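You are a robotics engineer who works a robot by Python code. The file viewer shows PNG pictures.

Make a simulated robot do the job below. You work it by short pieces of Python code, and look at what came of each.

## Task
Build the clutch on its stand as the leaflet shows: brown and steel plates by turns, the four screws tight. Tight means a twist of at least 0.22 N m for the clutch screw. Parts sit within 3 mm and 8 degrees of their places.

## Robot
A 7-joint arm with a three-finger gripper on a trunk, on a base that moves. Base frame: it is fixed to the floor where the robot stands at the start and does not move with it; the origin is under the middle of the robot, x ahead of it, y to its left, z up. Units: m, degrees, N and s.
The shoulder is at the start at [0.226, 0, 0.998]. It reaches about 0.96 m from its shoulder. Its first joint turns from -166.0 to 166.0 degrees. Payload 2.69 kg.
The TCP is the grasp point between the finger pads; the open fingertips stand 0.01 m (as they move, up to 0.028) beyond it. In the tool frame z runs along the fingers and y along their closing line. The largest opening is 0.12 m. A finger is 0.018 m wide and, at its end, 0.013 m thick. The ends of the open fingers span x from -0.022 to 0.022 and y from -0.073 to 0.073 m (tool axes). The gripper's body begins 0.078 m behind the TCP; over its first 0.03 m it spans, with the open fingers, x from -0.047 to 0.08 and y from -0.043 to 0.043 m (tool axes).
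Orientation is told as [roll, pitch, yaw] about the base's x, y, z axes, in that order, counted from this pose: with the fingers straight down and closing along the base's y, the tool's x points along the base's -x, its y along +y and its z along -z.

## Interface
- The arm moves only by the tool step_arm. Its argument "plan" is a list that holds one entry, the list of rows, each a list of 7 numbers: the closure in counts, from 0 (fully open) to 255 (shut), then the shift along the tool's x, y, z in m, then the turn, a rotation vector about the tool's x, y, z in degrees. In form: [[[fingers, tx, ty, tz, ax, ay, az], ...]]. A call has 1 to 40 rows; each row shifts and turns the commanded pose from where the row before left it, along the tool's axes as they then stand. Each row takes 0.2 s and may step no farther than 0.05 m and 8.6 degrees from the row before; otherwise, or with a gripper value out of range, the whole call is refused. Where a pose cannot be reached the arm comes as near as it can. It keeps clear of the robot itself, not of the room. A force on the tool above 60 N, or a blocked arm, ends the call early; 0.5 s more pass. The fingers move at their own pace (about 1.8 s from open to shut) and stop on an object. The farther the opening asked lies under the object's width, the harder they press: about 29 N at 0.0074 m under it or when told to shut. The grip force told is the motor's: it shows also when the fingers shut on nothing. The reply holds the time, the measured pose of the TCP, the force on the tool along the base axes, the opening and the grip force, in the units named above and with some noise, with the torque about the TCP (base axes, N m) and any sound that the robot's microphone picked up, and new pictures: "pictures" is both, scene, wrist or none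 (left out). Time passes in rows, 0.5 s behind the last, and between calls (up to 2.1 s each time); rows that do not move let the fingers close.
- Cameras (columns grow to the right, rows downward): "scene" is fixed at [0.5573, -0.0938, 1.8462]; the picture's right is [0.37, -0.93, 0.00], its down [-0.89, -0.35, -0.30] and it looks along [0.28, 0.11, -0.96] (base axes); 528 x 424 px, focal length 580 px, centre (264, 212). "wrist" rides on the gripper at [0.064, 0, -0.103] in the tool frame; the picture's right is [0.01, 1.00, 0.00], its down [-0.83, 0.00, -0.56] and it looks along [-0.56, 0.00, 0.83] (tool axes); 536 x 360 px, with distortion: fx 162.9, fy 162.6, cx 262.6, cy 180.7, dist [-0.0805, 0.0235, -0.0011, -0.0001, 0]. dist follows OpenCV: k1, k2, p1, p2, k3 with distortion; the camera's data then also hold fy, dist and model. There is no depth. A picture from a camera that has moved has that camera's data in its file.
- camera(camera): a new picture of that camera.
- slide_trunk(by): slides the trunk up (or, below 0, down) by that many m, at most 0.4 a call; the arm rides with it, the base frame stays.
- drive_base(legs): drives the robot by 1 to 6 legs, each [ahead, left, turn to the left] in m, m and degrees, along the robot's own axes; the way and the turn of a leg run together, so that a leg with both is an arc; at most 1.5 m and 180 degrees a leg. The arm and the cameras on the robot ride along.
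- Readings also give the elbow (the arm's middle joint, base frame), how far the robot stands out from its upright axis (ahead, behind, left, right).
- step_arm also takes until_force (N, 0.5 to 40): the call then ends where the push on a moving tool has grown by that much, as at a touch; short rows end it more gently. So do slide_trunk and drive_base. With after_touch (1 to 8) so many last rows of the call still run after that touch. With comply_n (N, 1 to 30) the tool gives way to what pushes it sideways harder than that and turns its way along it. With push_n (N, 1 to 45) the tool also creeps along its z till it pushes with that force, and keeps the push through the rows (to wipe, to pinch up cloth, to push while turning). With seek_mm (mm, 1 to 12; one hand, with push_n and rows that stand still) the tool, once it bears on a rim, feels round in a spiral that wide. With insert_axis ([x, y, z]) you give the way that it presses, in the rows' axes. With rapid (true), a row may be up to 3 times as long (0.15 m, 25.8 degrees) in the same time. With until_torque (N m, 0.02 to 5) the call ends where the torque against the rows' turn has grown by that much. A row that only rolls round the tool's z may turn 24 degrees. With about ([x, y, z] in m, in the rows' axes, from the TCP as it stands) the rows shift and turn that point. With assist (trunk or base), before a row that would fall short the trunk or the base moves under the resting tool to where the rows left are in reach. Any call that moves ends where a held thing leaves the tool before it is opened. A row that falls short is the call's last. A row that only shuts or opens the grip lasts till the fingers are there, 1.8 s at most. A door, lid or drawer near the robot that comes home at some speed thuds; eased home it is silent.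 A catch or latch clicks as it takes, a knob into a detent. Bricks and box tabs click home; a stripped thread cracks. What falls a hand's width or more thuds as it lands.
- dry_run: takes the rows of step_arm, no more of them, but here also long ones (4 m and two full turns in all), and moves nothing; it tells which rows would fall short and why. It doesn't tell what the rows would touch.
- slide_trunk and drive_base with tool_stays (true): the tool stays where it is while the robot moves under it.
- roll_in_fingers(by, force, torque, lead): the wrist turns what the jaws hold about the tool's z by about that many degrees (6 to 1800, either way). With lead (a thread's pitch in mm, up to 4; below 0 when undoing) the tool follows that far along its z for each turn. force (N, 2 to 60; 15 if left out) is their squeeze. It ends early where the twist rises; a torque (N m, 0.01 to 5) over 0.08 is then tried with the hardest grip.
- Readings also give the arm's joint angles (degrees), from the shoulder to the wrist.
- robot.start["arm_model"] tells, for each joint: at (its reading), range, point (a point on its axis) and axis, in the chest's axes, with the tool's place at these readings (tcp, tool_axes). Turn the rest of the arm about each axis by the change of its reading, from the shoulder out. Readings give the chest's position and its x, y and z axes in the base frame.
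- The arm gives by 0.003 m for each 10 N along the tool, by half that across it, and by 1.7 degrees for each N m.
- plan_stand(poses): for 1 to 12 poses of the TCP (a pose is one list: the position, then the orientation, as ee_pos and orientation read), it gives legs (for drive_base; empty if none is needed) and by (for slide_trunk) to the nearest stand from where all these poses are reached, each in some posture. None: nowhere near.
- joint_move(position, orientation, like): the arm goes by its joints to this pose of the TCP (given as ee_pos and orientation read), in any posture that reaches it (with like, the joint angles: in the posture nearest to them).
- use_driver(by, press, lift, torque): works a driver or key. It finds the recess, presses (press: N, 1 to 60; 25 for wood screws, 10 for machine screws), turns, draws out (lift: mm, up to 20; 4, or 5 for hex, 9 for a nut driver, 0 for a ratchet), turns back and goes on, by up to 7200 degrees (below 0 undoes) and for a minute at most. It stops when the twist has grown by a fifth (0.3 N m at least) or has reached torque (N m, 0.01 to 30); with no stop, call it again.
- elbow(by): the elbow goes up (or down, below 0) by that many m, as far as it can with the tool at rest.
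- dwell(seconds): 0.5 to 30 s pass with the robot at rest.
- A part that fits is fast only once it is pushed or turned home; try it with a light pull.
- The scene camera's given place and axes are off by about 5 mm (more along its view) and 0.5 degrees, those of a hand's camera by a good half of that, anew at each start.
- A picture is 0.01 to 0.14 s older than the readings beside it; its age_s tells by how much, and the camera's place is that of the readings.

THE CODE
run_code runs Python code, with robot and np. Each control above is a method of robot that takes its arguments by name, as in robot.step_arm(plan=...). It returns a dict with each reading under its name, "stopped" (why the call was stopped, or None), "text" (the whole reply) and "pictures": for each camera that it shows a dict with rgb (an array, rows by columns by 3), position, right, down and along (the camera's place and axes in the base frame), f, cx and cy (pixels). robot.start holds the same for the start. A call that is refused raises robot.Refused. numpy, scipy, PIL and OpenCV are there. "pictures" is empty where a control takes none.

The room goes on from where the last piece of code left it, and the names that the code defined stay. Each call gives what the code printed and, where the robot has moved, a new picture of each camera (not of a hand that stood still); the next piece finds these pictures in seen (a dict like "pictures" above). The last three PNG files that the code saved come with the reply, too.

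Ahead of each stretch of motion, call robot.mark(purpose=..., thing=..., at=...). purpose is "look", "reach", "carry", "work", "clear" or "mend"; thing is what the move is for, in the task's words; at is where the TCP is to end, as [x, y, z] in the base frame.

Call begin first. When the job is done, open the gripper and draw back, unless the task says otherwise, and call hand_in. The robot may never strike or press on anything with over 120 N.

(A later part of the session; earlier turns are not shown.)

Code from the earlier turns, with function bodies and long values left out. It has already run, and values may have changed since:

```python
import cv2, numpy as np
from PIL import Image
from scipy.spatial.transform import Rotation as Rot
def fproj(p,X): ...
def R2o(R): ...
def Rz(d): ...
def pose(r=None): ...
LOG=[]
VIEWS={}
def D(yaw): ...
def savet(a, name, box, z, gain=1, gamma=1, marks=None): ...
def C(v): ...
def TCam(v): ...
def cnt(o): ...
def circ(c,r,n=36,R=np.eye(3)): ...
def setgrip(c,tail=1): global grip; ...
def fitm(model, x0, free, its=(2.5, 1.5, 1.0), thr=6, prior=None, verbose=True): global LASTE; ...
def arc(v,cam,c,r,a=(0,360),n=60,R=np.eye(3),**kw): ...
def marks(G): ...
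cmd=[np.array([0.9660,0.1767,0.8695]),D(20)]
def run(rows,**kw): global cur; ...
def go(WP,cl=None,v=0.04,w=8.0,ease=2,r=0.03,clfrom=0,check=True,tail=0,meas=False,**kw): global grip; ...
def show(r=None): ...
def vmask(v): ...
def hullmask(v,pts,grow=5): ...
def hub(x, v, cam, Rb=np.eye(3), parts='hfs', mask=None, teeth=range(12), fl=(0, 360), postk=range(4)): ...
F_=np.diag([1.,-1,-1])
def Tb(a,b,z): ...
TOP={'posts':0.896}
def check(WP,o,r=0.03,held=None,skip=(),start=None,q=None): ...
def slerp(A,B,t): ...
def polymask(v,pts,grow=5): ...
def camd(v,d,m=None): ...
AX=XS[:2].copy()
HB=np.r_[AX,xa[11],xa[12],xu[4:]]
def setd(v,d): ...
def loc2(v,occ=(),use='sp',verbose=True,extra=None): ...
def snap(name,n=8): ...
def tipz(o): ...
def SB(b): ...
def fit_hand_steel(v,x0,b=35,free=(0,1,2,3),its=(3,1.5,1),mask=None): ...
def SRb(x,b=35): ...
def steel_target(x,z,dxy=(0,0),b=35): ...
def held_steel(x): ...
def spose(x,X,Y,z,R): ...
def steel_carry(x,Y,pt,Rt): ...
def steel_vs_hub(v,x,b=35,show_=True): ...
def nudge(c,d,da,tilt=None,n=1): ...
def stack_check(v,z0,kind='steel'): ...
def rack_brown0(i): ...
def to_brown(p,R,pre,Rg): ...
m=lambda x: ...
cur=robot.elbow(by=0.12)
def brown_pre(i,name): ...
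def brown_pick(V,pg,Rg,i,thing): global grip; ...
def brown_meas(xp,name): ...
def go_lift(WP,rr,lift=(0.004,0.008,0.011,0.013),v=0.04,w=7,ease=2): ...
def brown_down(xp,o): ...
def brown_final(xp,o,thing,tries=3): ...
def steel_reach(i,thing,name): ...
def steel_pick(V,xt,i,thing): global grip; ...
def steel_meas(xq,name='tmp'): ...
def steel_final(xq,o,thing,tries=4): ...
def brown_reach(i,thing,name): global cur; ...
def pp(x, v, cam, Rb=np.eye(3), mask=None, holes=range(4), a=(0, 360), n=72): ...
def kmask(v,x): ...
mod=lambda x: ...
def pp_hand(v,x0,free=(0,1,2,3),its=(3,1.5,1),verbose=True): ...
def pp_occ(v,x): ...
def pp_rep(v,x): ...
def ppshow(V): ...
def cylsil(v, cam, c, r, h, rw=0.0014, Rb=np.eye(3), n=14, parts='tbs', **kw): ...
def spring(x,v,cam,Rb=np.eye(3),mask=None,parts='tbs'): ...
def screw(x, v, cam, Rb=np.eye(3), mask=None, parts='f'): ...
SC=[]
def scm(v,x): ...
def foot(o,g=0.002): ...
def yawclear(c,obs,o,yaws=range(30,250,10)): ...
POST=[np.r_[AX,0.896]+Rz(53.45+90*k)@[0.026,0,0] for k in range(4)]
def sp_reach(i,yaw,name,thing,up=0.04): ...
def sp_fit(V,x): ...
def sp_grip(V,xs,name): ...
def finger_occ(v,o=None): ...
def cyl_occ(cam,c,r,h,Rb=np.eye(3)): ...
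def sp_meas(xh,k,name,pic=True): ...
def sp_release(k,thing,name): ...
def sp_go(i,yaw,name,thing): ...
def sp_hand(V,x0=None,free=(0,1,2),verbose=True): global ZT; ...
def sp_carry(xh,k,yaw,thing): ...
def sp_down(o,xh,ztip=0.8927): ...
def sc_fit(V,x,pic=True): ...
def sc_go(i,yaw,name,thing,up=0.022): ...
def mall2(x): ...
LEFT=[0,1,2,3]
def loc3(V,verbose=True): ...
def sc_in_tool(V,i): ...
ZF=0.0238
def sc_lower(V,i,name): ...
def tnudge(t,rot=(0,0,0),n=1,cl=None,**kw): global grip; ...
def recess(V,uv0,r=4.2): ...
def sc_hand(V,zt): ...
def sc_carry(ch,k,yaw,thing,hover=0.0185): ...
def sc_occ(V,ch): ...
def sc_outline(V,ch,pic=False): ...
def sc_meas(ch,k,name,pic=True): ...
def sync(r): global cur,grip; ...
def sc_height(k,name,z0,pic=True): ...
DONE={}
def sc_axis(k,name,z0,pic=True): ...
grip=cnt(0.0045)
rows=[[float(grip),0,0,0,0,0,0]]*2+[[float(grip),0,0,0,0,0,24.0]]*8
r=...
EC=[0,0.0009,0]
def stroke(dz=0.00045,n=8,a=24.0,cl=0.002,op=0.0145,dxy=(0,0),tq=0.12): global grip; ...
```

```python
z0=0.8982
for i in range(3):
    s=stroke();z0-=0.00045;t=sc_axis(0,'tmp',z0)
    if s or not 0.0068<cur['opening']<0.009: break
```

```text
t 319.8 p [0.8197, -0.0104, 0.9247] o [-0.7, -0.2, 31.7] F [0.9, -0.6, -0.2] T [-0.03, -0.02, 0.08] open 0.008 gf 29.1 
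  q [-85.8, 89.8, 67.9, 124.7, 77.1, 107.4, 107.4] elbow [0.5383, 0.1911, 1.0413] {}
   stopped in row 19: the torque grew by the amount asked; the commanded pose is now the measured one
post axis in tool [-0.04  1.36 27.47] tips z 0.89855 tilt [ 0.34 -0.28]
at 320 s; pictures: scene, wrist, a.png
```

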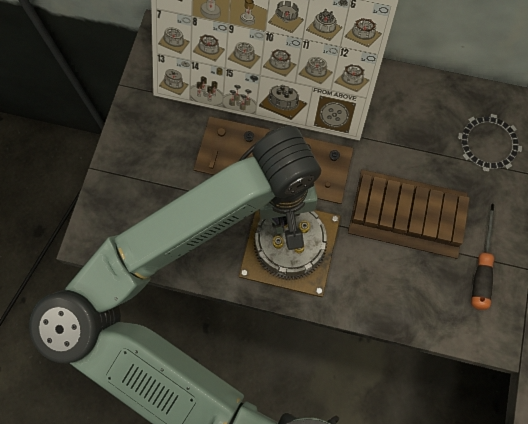

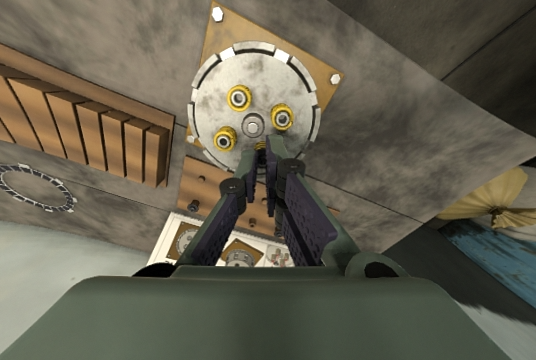

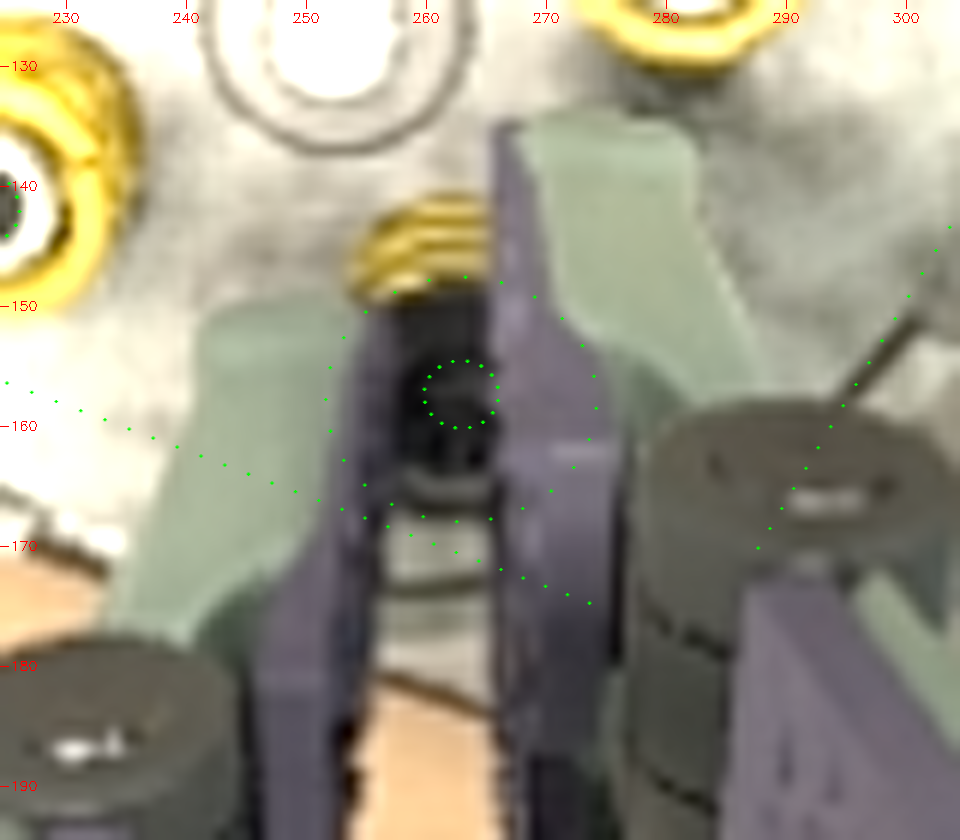

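```python
r=robot.step_arm(plan=[[[grip,0,0,0,0,0,3.0]]*10],until_torque=0.24,about=EC);sync(r)
```

```text
t 322.5 p [0.8198, -0.0104, 0.9246] o [-0.9, -0.6, 1.8] F [1.5, -3.0, -0.2] T [-0.03, -0.03, 0.24] open 0.0071 gf 28.7 
  q [-89.7, 100.1, 73.2, 124.6, 71.7, 96.7, 140.6] elbow [0.5154, 0.1831, 1.0985] {}
   None
at 322 s; pictures: scene, wrist
```

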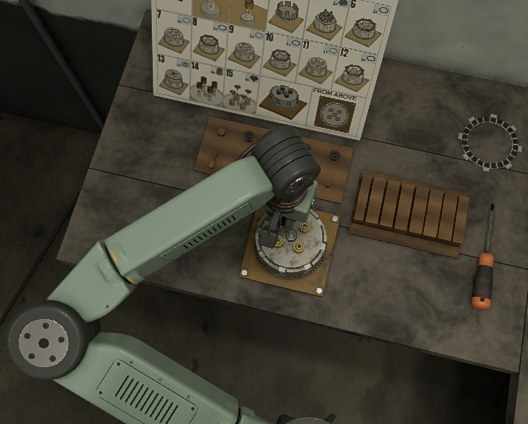

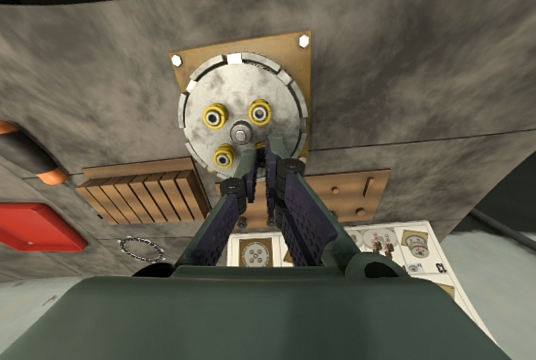

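```python
r=robot.step_arm(plan=[[[grip,0,0,0,0,0,3.0]]*6],until_torque=0.10,about=EC,comply_n=2);sync(r)
savet(snap('w97')['f32'],'a.png',(225,125,305,195),12,1.8,0.8)
```

```text
t 324.0 p [0.8206, -0.0109, 0.9252] o [-0.7, -0.7, -15.9] F [0.7, -2.7, -0.3] T [-0.05, -0.07, 0.15] open 0.0096 gf 28.7 
  q [-88.8, 97.8, 72.1, 124.6, 72.9, 99.1, 157.4] elbow [0.5218, 0.1855, 1.0861] {}
   None
at 324 s; pictures: scene, wrist, a.png
```

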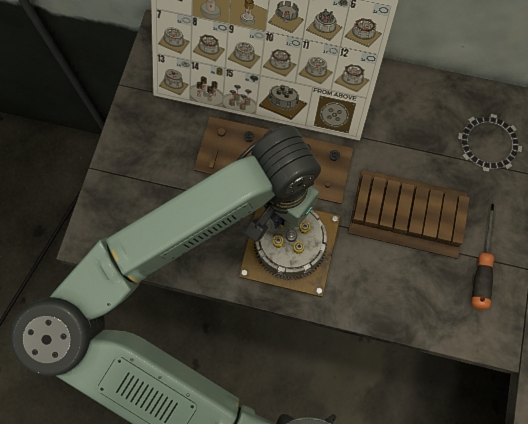

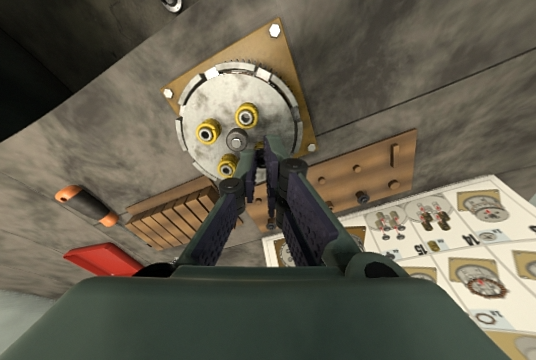

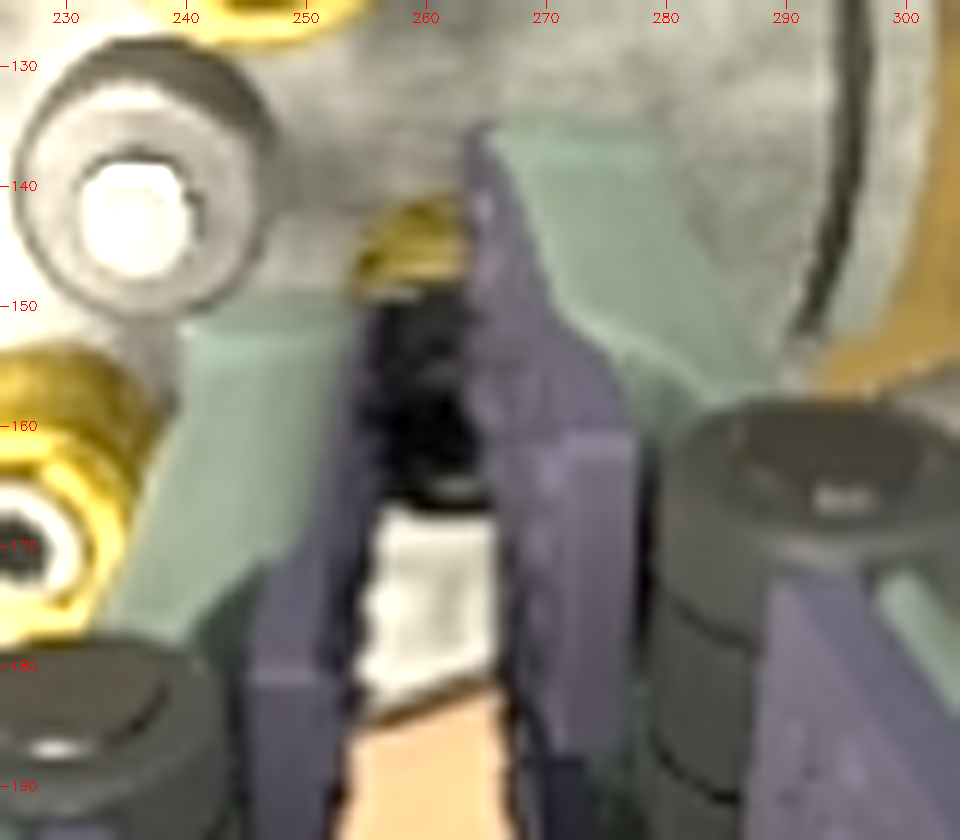

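```python
grip=cnt(0.025)
r=robot.step_arm(plan=[[[grip,0,0,-0.0007,0,0,0]]+[[grip,0,0,0,0,0,-23.0]]*2]);sync(r)
t=sc_axis(0,'w98',0.8975)
```

```text
t 325.5 p [0.8204, -0.0105, 0.926] o [-0.5, -0.1, 29.8] F [0.3, 0.2, -0.2] T [-0.01, -0.01, -0.01] open 0.0245 gf 0.1 
  q [-90.3, 103.2, 74.6, 124.6, 70.3, 94.2, 113.3] elbow [0.5131, 0.1819, 1.1182] {}
   None
post axis in tool [-0.45  1.07 28.72] tips z 0.89816 tilt [ 0.23 -0.06]
at 325 s; pictures: scene, wrist, a.png
```

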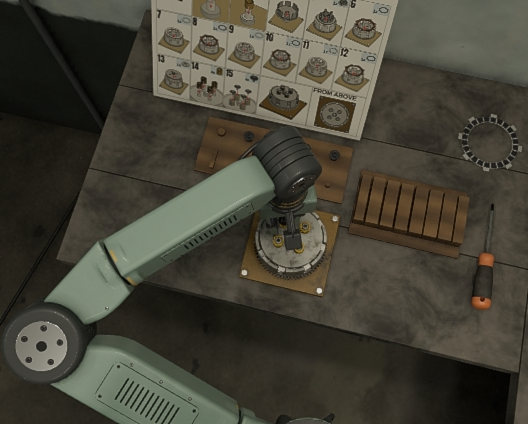

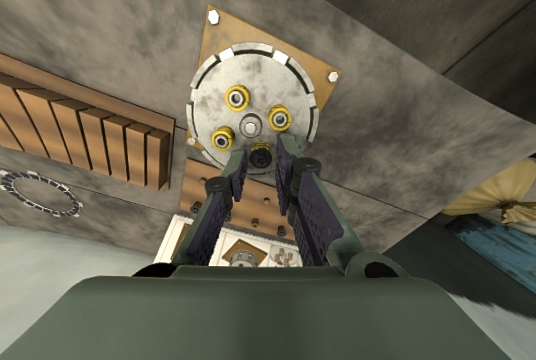

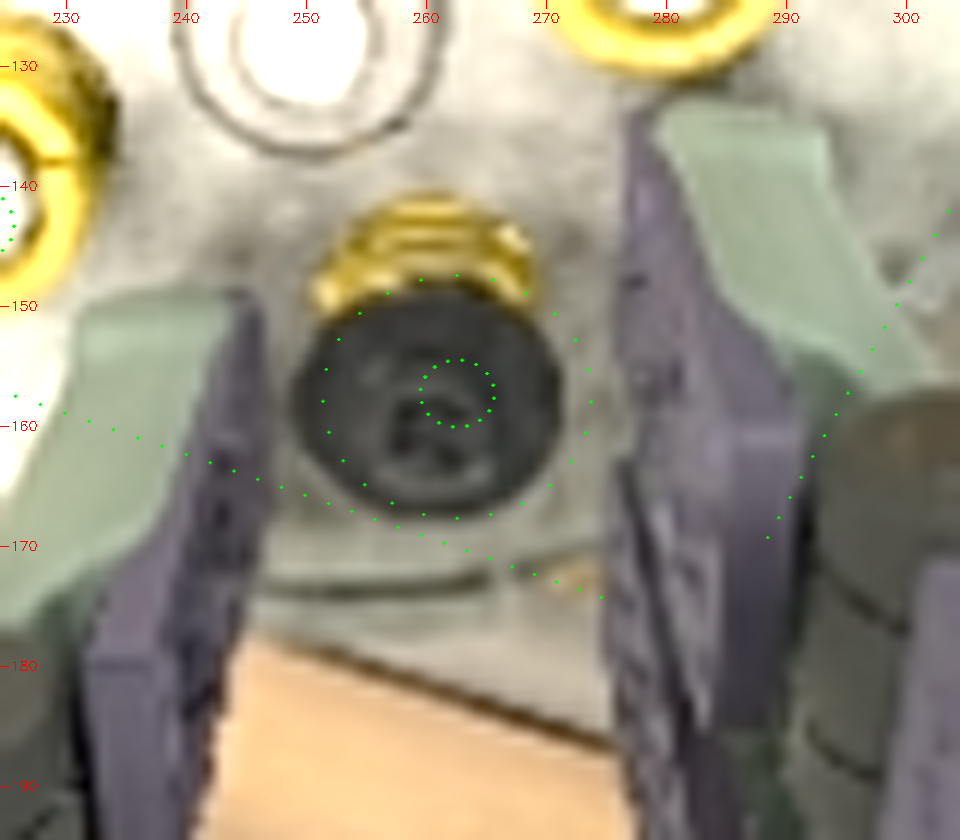

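```python
def hubstate(V,ks,pic=False,x0=None):
    occ=finger_occ(V);G=loc2(V,occ,'s',verbose=False);mk=vmask(V)&polymask(V,occ,3)
    hb=fitm(lambda x:hub(x,V,C(V),parts='h',postk=ks,mask=mk),HB if x0 is None else x0,[0,1,3],its=(3,2,1),verbose=False)
    print('hub off',((hb[:2]-AX)*1e3).round(2),'ang',round(hb[3]*1000,2),[int(e[2].sum()) for e in LASTE])
    if pic: savet(V['f32'],'a.png',(170,10,370,200),6,1.0,marks=marks(G)+marks(hub(hb,V,C(V),parts='h')))
    return hb
for nm in('w91','w92','w95','w96','w97','w98'): print(nm,end=' ');hb=hubstate(VIEWS[nm],(1,2,3),nm=='w98')
```

```text
w91 hub off [ 0.11 -0.23] ang 52.52 [10, 13, 0]
w92 hub off [-0.05 -0.27] ang 53.44 [12, 14, 0]
w95 hub off [-0.2   0.18] ang 53.71 [9, 14, 15]
w96 hub off [0.47 1.02] ang 52.27 [10, 12, 16]
w97 hub off [0.44 0.22] ang 49.9 [9, 16, 0]
w98 hub off [-0.1  -0.17] ang 51.9 [10, 10, 12]
at 325 s; pictures: a.png
```

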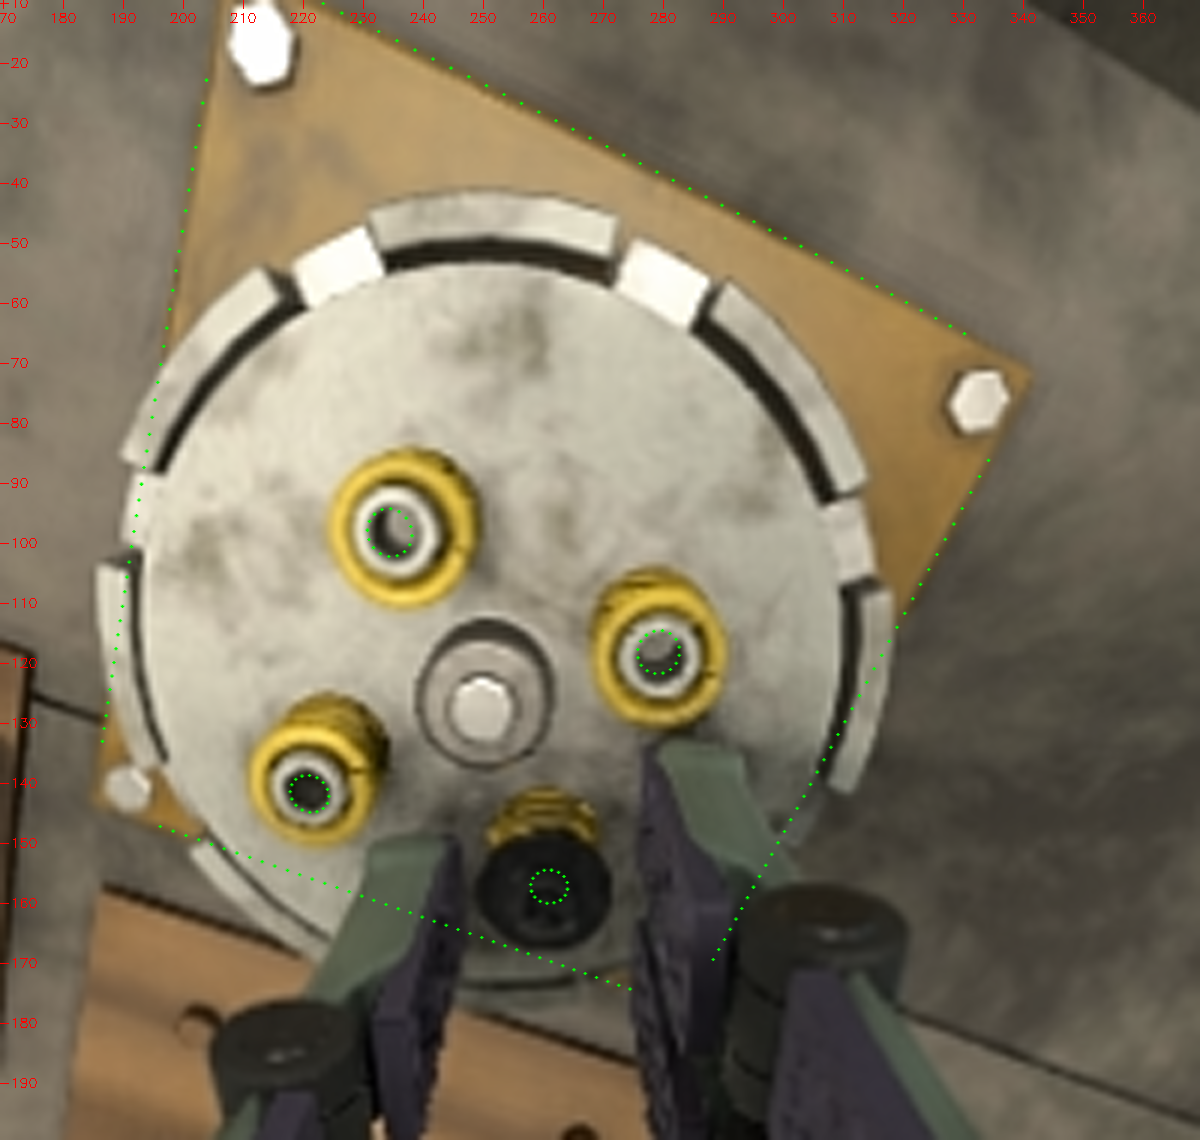

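```python
def flange_in_tool(V,zt,x0=(0,0),pic=True):
    cam=TCam(V);ones=np.ones(V['f32'].shape[:2],bool);wide=V['read']['opening']>0.022
    def mod(x):
        G=[arc(V,cam,x[:3]+[0,0,0.0015],x[3],(-55,55),10,F_,thr=5,mask=ones,pol=1),arc(V,cam,x[:3],x[3],(125,235),10,F_,thr=5,mask=ones,pol=1)]
        return G
    x=fitm(mod,np.r_[x0,zt,0.0097],[0,1],its=(3,2,1.0),verbose=False);print('flange in tool',(x[:3]*1e3).round(2),[int(e[2].sum()) for e in LASTE])
    if pic: savet(V['f32'],'a.png',(225,125,305,195),12,1.8,0.8,marks=marks(mod(x)))
    return x[:3]
def sethub(hb):
    global POST
    HB[:2]=hb[:2];HB[3]=hb[3];POST=[np.r_[hb[:2],0.896]+Rz(hb[3]*1000+90*k)@[0.026,0,0] for k in range(4)]
sethub(hb)
f=flange_in_tool(VIEWS['w98'],t[2],(0,-0.001))
ZT2=0.0249
tnudge([f[0],f[1]-0.0003,f[2]-ZT2],n=2,until_force=3)
t=sc_axis(0,'w99',0.8975,False);f=flange_in_tool(VIEWS['w99'],t[2])
```

```text
flange in tool [-1.   -0.73 28.72] [10, 10]
t 326.2 p [0.8218, -0.0109, 0.9215] o [-0.6, -0.1, 29.6] F [-0.1, -0.2, -0.5] T [-0.01, -0.01, 0.0] open 0.0245 gf 0.1 
  q [-89.8, 102.9, 75.2, 124.6, 70.8, 93.9, 113.3] elbow [0.515, 0.1816, 1.1178] {}
post axis in tool [ 0.77  1.74 24.58] tips z 0.89403 tilt [ 0.39 -0.38]
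flange in tool [ 0.07  1.32 24.58] [10, 10]
at 326 s; pictures: scene, wrist, a.png
```

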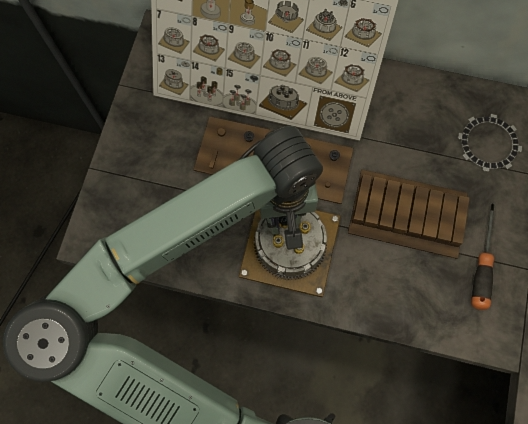

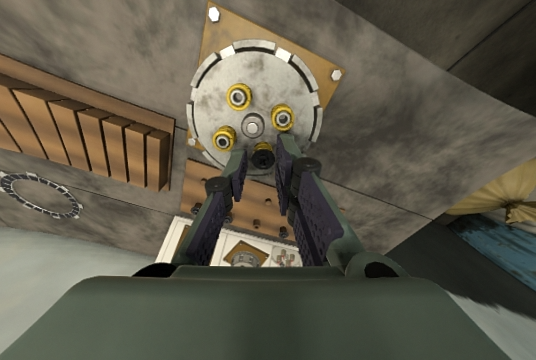

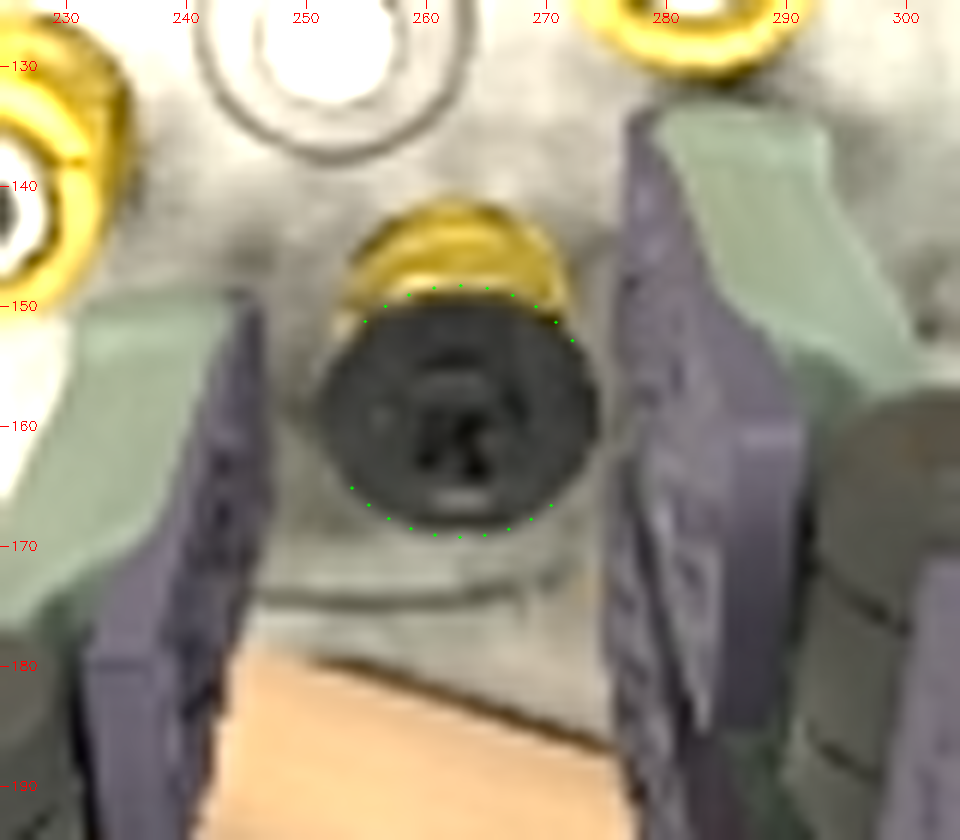

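```python
def tighten(dxy=(0,0),n=14,a=3.0,tq=0.31):
    global grip
    g0=grip;grip=cnt(0.009)
    rows=[[cnt(0.021),float(dxy[0]),float(dxy[1]),0,0,0,0]] if g0<cnt(0.021) else []
    rows+=[[grip,0,0,0,0,0,0]]*2
    run(rows);show()
    r=robot.step_arm(plan=[[[grip,0,0,0,0,0,a]]*n],until_torque=tq,about=[0,0.0003,0]);sync(r)
tighten((0,0.001))
V=snap('w100');hb=hubstate(V,(1,2,3));savet(V['f32'],'a.png',(225,125,305,195),12,1.8,0.8)
```

```text
t 327.3 p [0.8226, -0.0108, 0.9224] o [-0.7, -0.1, 29.6] F [-0.1, -1.1, 0.1] T [-0.06, -0.04, -0.02] open 0.019 gf 26.3 
  q [-90.1, 102.8, 75.2, 124.6, 70.9, 93.9, 113.5] elbow [0.5162, 0.1815, 1.1155] {'mean force': [0.36, -1.08, 0.18]}
t 332.0 p [0.8205, -0.01, 0.9221] o [-0.9, -0.7, -11.9] F [0.2, -2.5, -0.1] T [-0.01, -0.04, 0.12] open 0.0187 gf 26.4 
  q [-88.8, 98.0, 72.5, 124.5, 72.9, 98.7, 153.6] elbow [0.5175, 0.1857, 1.0855] {}
   None
hub off [-0.32  0.29] ang 51.06 [11, 15, 0]
at 332 s; pictures: scene, wrist, a.png
```

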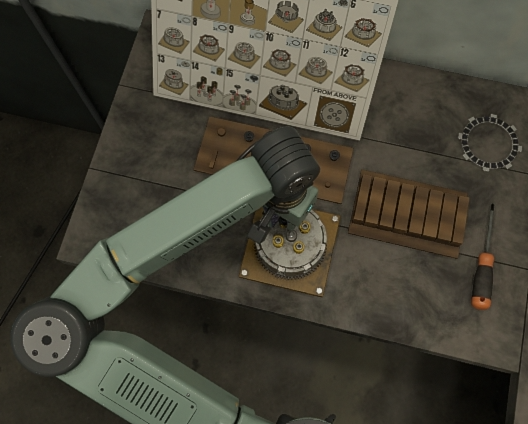

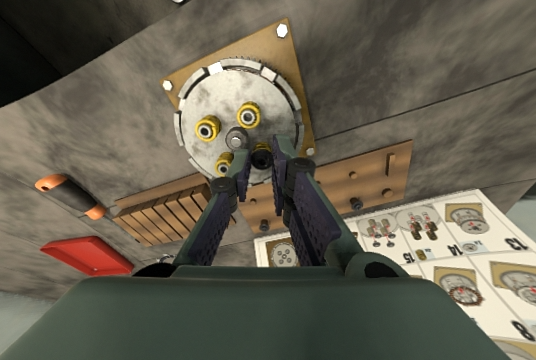

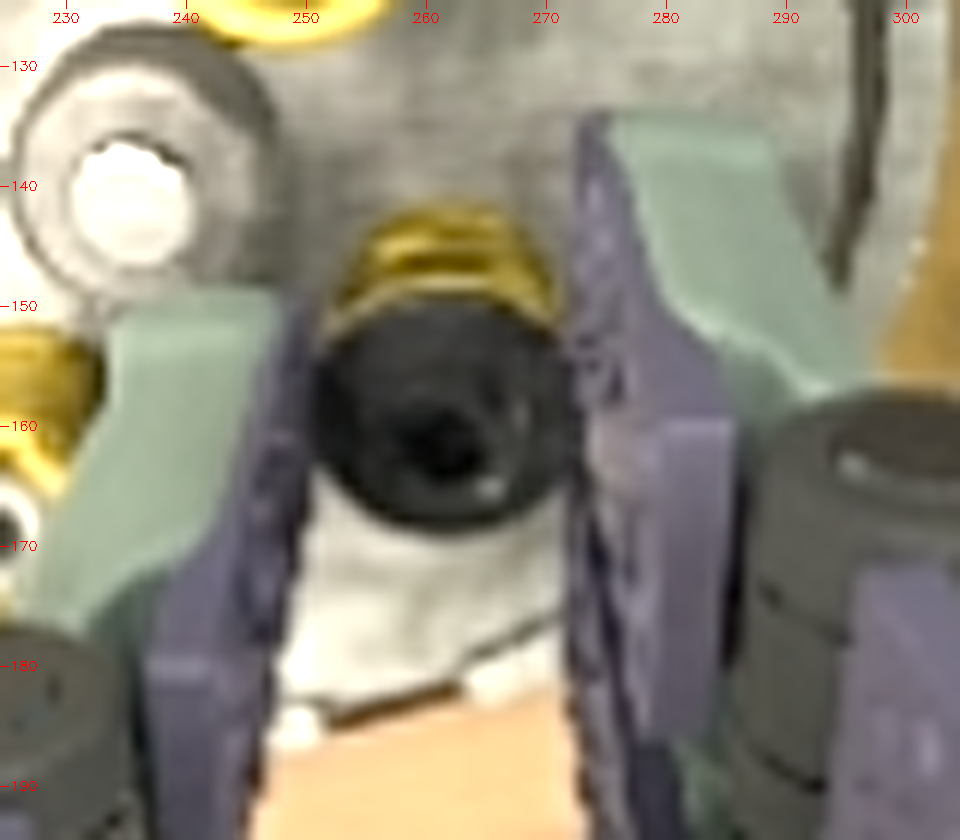

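```python
V=snap('w100',40)
def headimg(V,zt,c=(0,0.0003),sz=0.0075):
    cam=TCam(V);a=np.linspace(sz,-sz,400);b=np.linspace(-sz,sz,400);A,B=np.meshgrid(a,b,indexing='ij')
    uv=fproj(cam,np.stack([A+c[0],B+c[1],np.full_like(A,zt-0.0038)],-1).reshape(-1,3)).reshape(400,400,2).astype(np.float32)
    g=cv2.remap(V['f32'].mean(2),uv[...,0],uv[...,1],cv2.INTER_CUBIC);m_=np.hypot(A,B)<0.005;lo,hi=g[m_].min(),np.percentile(g[m_],98)
    return (np.clip((g-lo)/(hi-lo),0,1)*255).astype(np.uint8)
Image.fromarray(np.hstack([headimg(VIEWS['w98'],0.0287,(-0.001,-0.0007)),headimg(VIEWS['w99'],0.0246,(0,0.0013)),headimg(V,0.0246)])).save('a.png')
print([ (r['clock'],r['wrist_torque']) for r in LOG[-12:]])
```

```text
[(301.2, [-0.04, -0.01, -0.01]), (303.7, [0.0, -0.05, -0.01]), (305.7, [-0.02, -0.02, -0.01]), (308.7, [-0.03, -0.03, 0.03]), (314.2, [0.02, -0.01, 0.04]), (319.8, [-0.03, -0.02, 0.08]), (322.5, [-0.03, -0.03, 0.24]), (324.0, [-0.05, -0.07, 0.15]), (325.5, [-0.01, -0.01, -0.01]), (326.2, [-0.01, -0.01, 0.0]), (327.3, [-0.06, -0.04, -0.02]), (332.0, [-0.01, -0.04, 0.12])]
at 332 s; pictures: a.png
```

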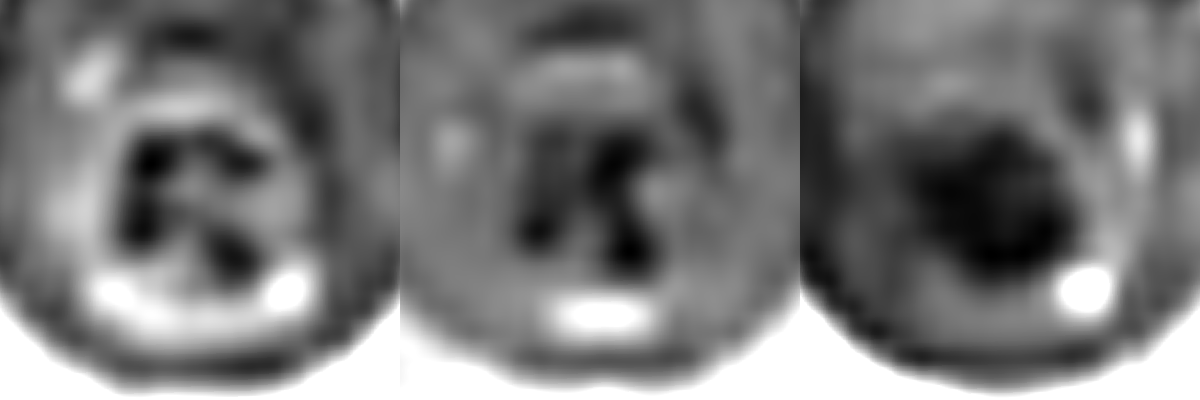

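```python
sethub(hb);DONE[0]=0.8975
robot.mark(purpose='clear',thing='first screw',at=[float(pose()[0][0]),float(pose()[0][1]),0.945])
setgrip(cnt(0.0235),1)
def sc_go(i,yaw,name,thing,up=0.024):
    s=SC[i];p,R=pose();pt=np.r_[s[:2],s[2]+0.007+0.0283];Rt=D(yaw)
    d=pt-p;d[2]=0;u_=d/np.linalg.norm(d)
    WP=[(p+[0,0,up],R),(np.r_[(p+u_*max(0.09,0.6*np.linalg.norm(d)))[:2],p[2]+up+0.003],slerp(R,Rt,0.7)),(pt+[0,0,0.02],Rt),(pt,Rt)]
    robot.mark(purpose='reach',thing=thing,at=[float(s[0]),float(s[1]),0.8475])
    check(WP,0.03,skip=('pp','board'),r=0.02)
    go(WP,cnt(0.028),v=0.03,clfrom=0.25,meas=True,r=0.02)
    V=snap(name,12);loc3(V);t=sc_in_tool(V,i)
    savet(V['f32'],'a.png',(215,115,315,195),10,1.6,0.8,marks=marks(screw(SC[i],V,C(V))));return V,t
TOP['posts']=0.902
V,t=sc_go(0,110,'w101','second screw')
```

```text
t 332.5 p [0.8205, -0.0107, 0.9214] o [-0.2, -0.4, -12.6] F [0.6, 0.0, -0.5] T [0.01, 0.0, 0.0] open 0.0238 gf 0.2 
  q [-88.6, 98.2, 72.6, 124.5, 73.1, 98.9, 154.0] elbow [0.5227, 0.1867, 1.089] {'mean force': [0.1, -0.86, -0.03]}
{('hand', 'posts'): (3, 0.0), ('hand', 'bench'): (30, 0.97), ('hand', 'leaflet'): (30, 0.97)}
q end [-73. 104.  95.  85.  76.  86.  59.] min margin 15 elbow z min 1.064
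t 336.7 p [0.9758, 0.1243, 0.8575] o [0.0, 0.1, 110.1] F [-0.6, -0.5, 0.2] T [0.0, 0.01, -0.01] open 0.0278 gf 0.0 
  q [-73.3, 102.8, 95.4, 85.2, 76.6, 85.7, 59.0] elbow [0.615, 0.1597, 1.1099] {}
  err mm [ 1.2  2.8 -1.4] cmd-meas [-1.9 -0.8  0.5]
loc3 mm [-1.39 -0.25  0.76] 30
screw in tool [ 2.4   0.71 34.66] tilt [ 0.03 -0.09]
at 337 s; pictures: scene, wrist, a.png
```

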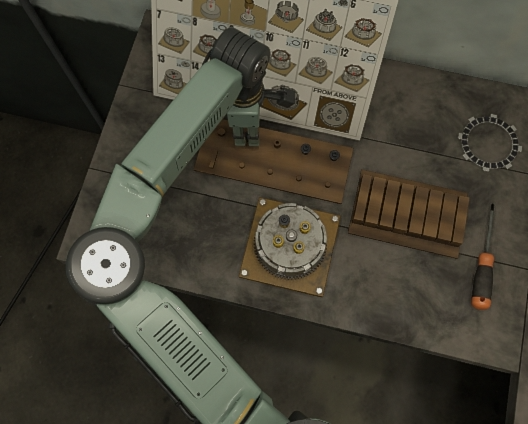

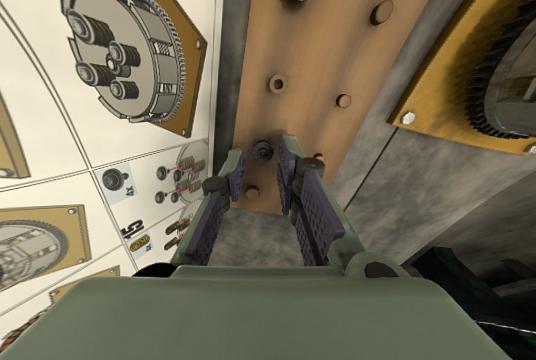

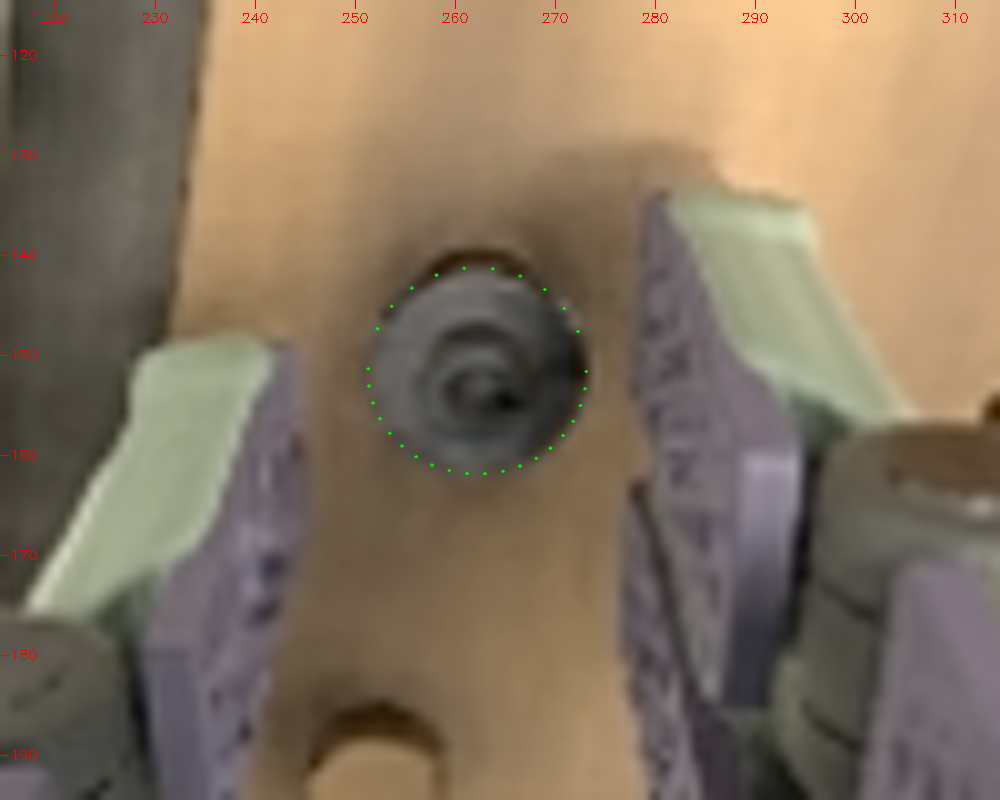

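```python
def sc_lower(V,t,i,name):
    p,R=pose();lag=R.T@(cmd[0]-p)*0.85;d=t-[0,0.0004,ZF]-lag
    rot=np.degrees(Rot.from_matrix(R.T@D(R2o(R)[2])).as_rotvec())*0.0
    run([[float(grip),d[0],d[1],d[2]*0.3,0,0,0],[float(grip),0,0,d[2]*0.45,0,0,0],[float(grip),0,0,d[2]*0.25,0,0,0]]);show()
    V=snap(name,12);loc3(V);t=sc_in_tool(V,i)
    e=t-[0,0.0004,ZF]
    if abs(e[0])>0.001 or abs(e[1])>0.001 or abs(e[2])>0.0011:
        tnudge(e*0.9);V=snap(name,12);loc3(V);t=sc_in_tool(V,i)
    savet(V['f32'],'a.png',(215,115,315,195),10,1.6,0.8,marks=marks(screw(SC[i],V,C(V))));return V,t
V,t=sc_lower(V,t,0,'w102')
```

```text
t 337.6 p [0.9757, 0.1208, 0.8493] o [0.0, 0.3, 110.1] F [0.2, 1.0, -0.6] T [-0.02, -0.01, 0.01] open 0.0278 gf 0.0 
  q [-72.9, 102.1, 96.0, 85.5, 77.2, 85.0, 58.6] elbow [0.6142, 0.157, 1.1072] {}
loc3 mm [ 0.37 -0.1  -1.05] 32
screw in tool [-1.38  1.12 24.65] tilt [ 0.1  -0.28]
t 338.0 p [0.9773, 0.1207, 0.8465] o [0.0, 0.3, 110.1] F [-0.3, 0.0, -0.4] T [-0.01, 0.01, -0.01] open 0.0278 gf 0.0 
  q [-73.0, 102.1, 96.1, 85.5, 77.2, 84.9, 58.7] elbow [0.6153, 0.1606, 1.1052] {}
loc3 mm [-1.33 -0.02  2.47] 32
screw in tool [-1.37  1.02 25.36] tilt [ 0.1  -0.28]
at 338 s; pictures: scene, wrist, a.png
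```

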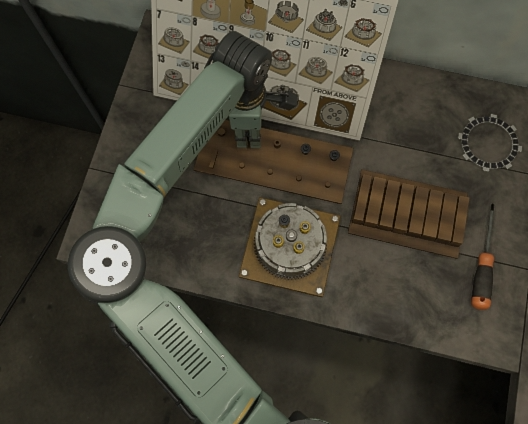

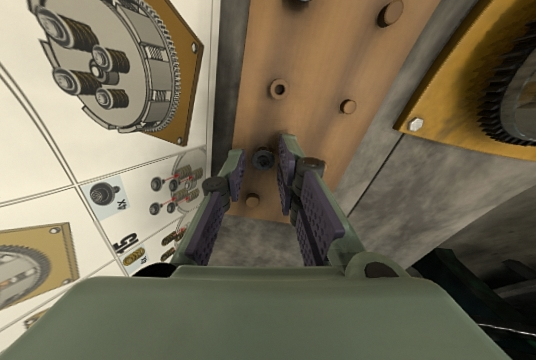

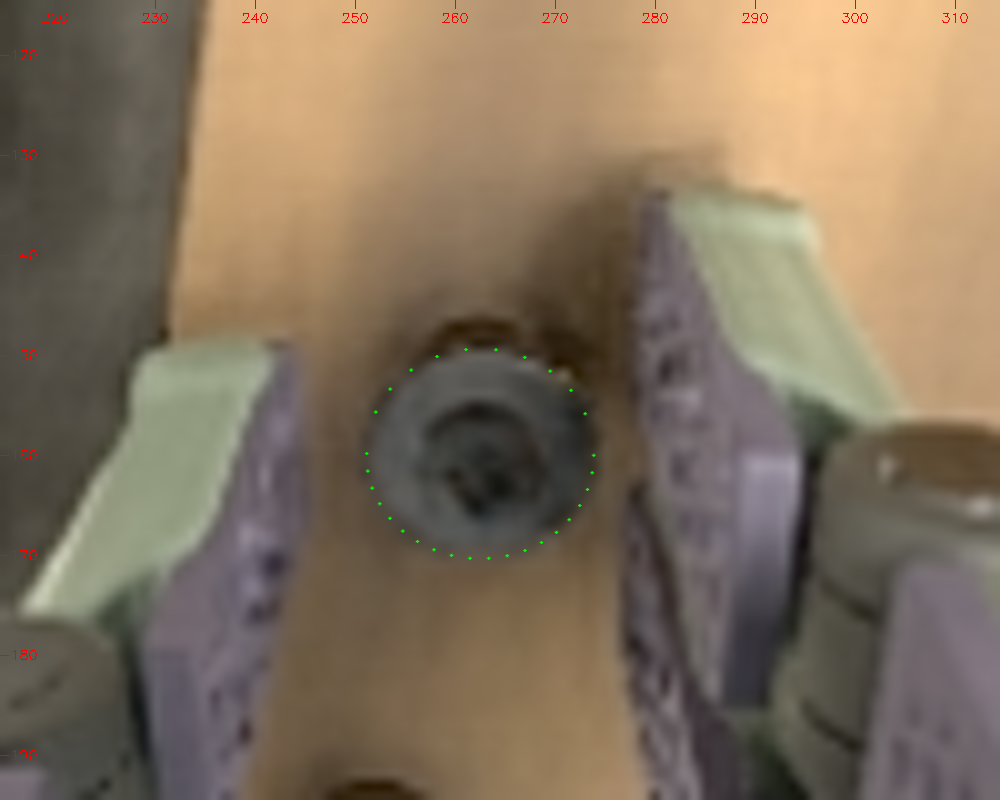

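```python
PG0=[Tb(0.1315,0.1253,0.813),Tb(0.1315,0.0695,0.813),Tb(0.1315,0.014,0.813),Tb(0.1315,-0.042,0.813)]
vs=[VIEWS[k] for k in('w85','w86','w87','w88','w80','w81','w69')]
for v in vs[3:]: LEFT_=LEFT[:];LEFT[:]=[0,1,2,3];loc3(v,False);LEFT[:]=LEFT_
def peg(x,v,cam,mask):
    e=np.array(cam['position'])-x[:3];a0=np.degrees(np.arctan2(e[1],e[0]))
    return [arc(v,cam,x[:3],x[3],(a0-70,a0+70),10,pol=-1,thr=8,mask=mask),arc(v,cam,x[:3],x[3],(a0+90,a0+270),8,thr=8,mask=mask)]
PG=[]
for c_ in PG0:
    x=fitm(lambda x:sum([peg(x,v,C(v),vmask(v)&polymask(v,finger_occ(v),3)) for v in vs],[]),np.r_[c_,0.0045],range(4),its=(4,2.5,1.5),verbose=False);print(x,sum(int(e[2].sum()) for e in LASTE));PG.append(x)
def loc3(V,verbose=True):
    V.setdefault('ee0',V['ee']);m1=polymask(V,finger_occ(V),3);mk=m1&(vmask(V)|~hullmask(V,[np.array([[235,120],[290,120],[290,175],[235,175]])],1))
    def mod(d):
        cam=camd(V,np.r_[d,0,0,0]);return sum([screw(SC[i],V,cam,mask=mk) for i in LEFT],[])+sum([peg(x,V,cam,m1&vmask(V)) for x in PG[1:]],[])
    d=fitm(mod,np.zeros(3),range(3),its=(3,1.5),prior=lambda d:d/0.001*0.3,verbose=False);setd(V,np.r_[d,0,0,0])
    if verbose: print('loc3 mm',(d*1e3).round(2),sum(int(e[2].sum()) for e in LASTE))
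    return mod(d)
G=loc3(V);t=sc_in_tool(V,0);savet(V['f32'],'a.png',(230,0,420,190),5,1.3,marks=marks(G))
```

```text
[0.9175 0.1132 0.8138 0.0043] 66
[0.9249 0.058  0.8133 0.0051] 42
[0.9333 0.0025 0.8144 0.0052] 108
[ 0.9416 -0.0527  0.8148  0.0052] 85
loc3 mm [-1.47  0.96  0.46] 62
screw in tool [-0.39  1.22 23.36] tilt [ 0.1  -0.28]
at 338 s; pictures: a.png
```

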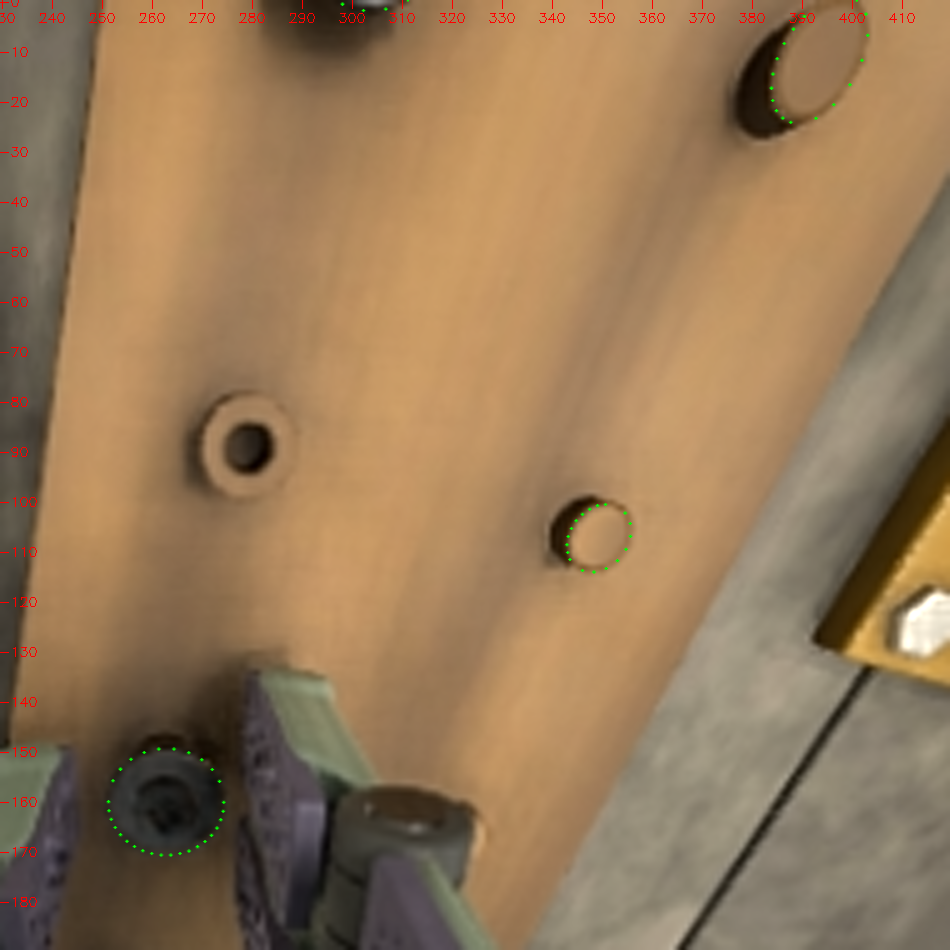

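```python
def sc_pinch(t,i,name):
    global grip
    grip=cnt(0.014);e=t-[0,0.0004,t[2]]
    run([[cnt(0.024),0,float(e[1])*0.8,0,0,0,0]]+[[grip,0,0,0,0,0,0]]*2);show()
    V=snap(name,16);loc3(V);t=sc_in_tool(V,i);x=sc_outline(V,np.array([0,0.0003,t[2]]),True)
    assert 0.018<cur['opening']<0.0205
    LEFT.remove(i);return np.array([np.clip(x[0]-0.00015,-0.0008,0.0008),0.0002,t[2]])
ch=sc_pinch(t,0,'w103');print(ch)
sc_carry(ch,2,188.4,'second screw');o=sc_meas(ch,2,'w104')
```

```text
t 339.0 p [0.9771, 0.1211, 0.8464] o [0.0, 0.3, 110.1] F [0.7, -0.8, -1.0] T [0.0, 0.03, -0.05] open 0.0187 gf 16.7 
  q [-73.1, 102.0, 96.1, 85.5, 77.2, 84.9, 58.7] elbow [0.6136, 0.1594, 1.1055] {'mean force': [-0.3, 0.1, 0.17]}
loc3 mm [-1.34  1.13  0.7 ] 46
screw in tool [ 0.17  1.35 23.5 ] tilt [ 0.1  -0.28]
outline [ 0.55  0.67 23.5   9.45] [10, 9]
[0.0004 0.0002 0.0235]
{('hand', 'bench'): (29, 0.0), ('held', 'bench'): (17, 0.0), ('hand', 'posts'): (8, 0.96), ('held', 'posts'): (0, 0.96), ('held', 'basket'): (26, 0.96)}
q end [-97. 124.  78. 131.  57.  76. -43.] min margin 0 elbow z min 1.074
t 343.1 p [0.7856, -0.0503, 0.9383] o [-0.1, 0.1, -171.2] F [0.2, -0.1, -0.7] T [0.02, -0.02, 0.01] open 0.0187 gf 15.9 
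  q [-93.1, 110.6, 73.2, 132.4, 63.9, 87.9, -50.5] elbow [0.4962, 0.1663, 1.1706] {}
outline [ 0.45  0.2  23.5   9.63] [9, 9]
loc d mm [ 0.23  0.37 -0.31] deg [ 0.    0.07 -0.16] n 132
tip(12) vs post [-1.93  0.23  4.99] axis deg [0.02 0.11]
at 343 s; pictures: scene, wrist, b.png, a.png
```

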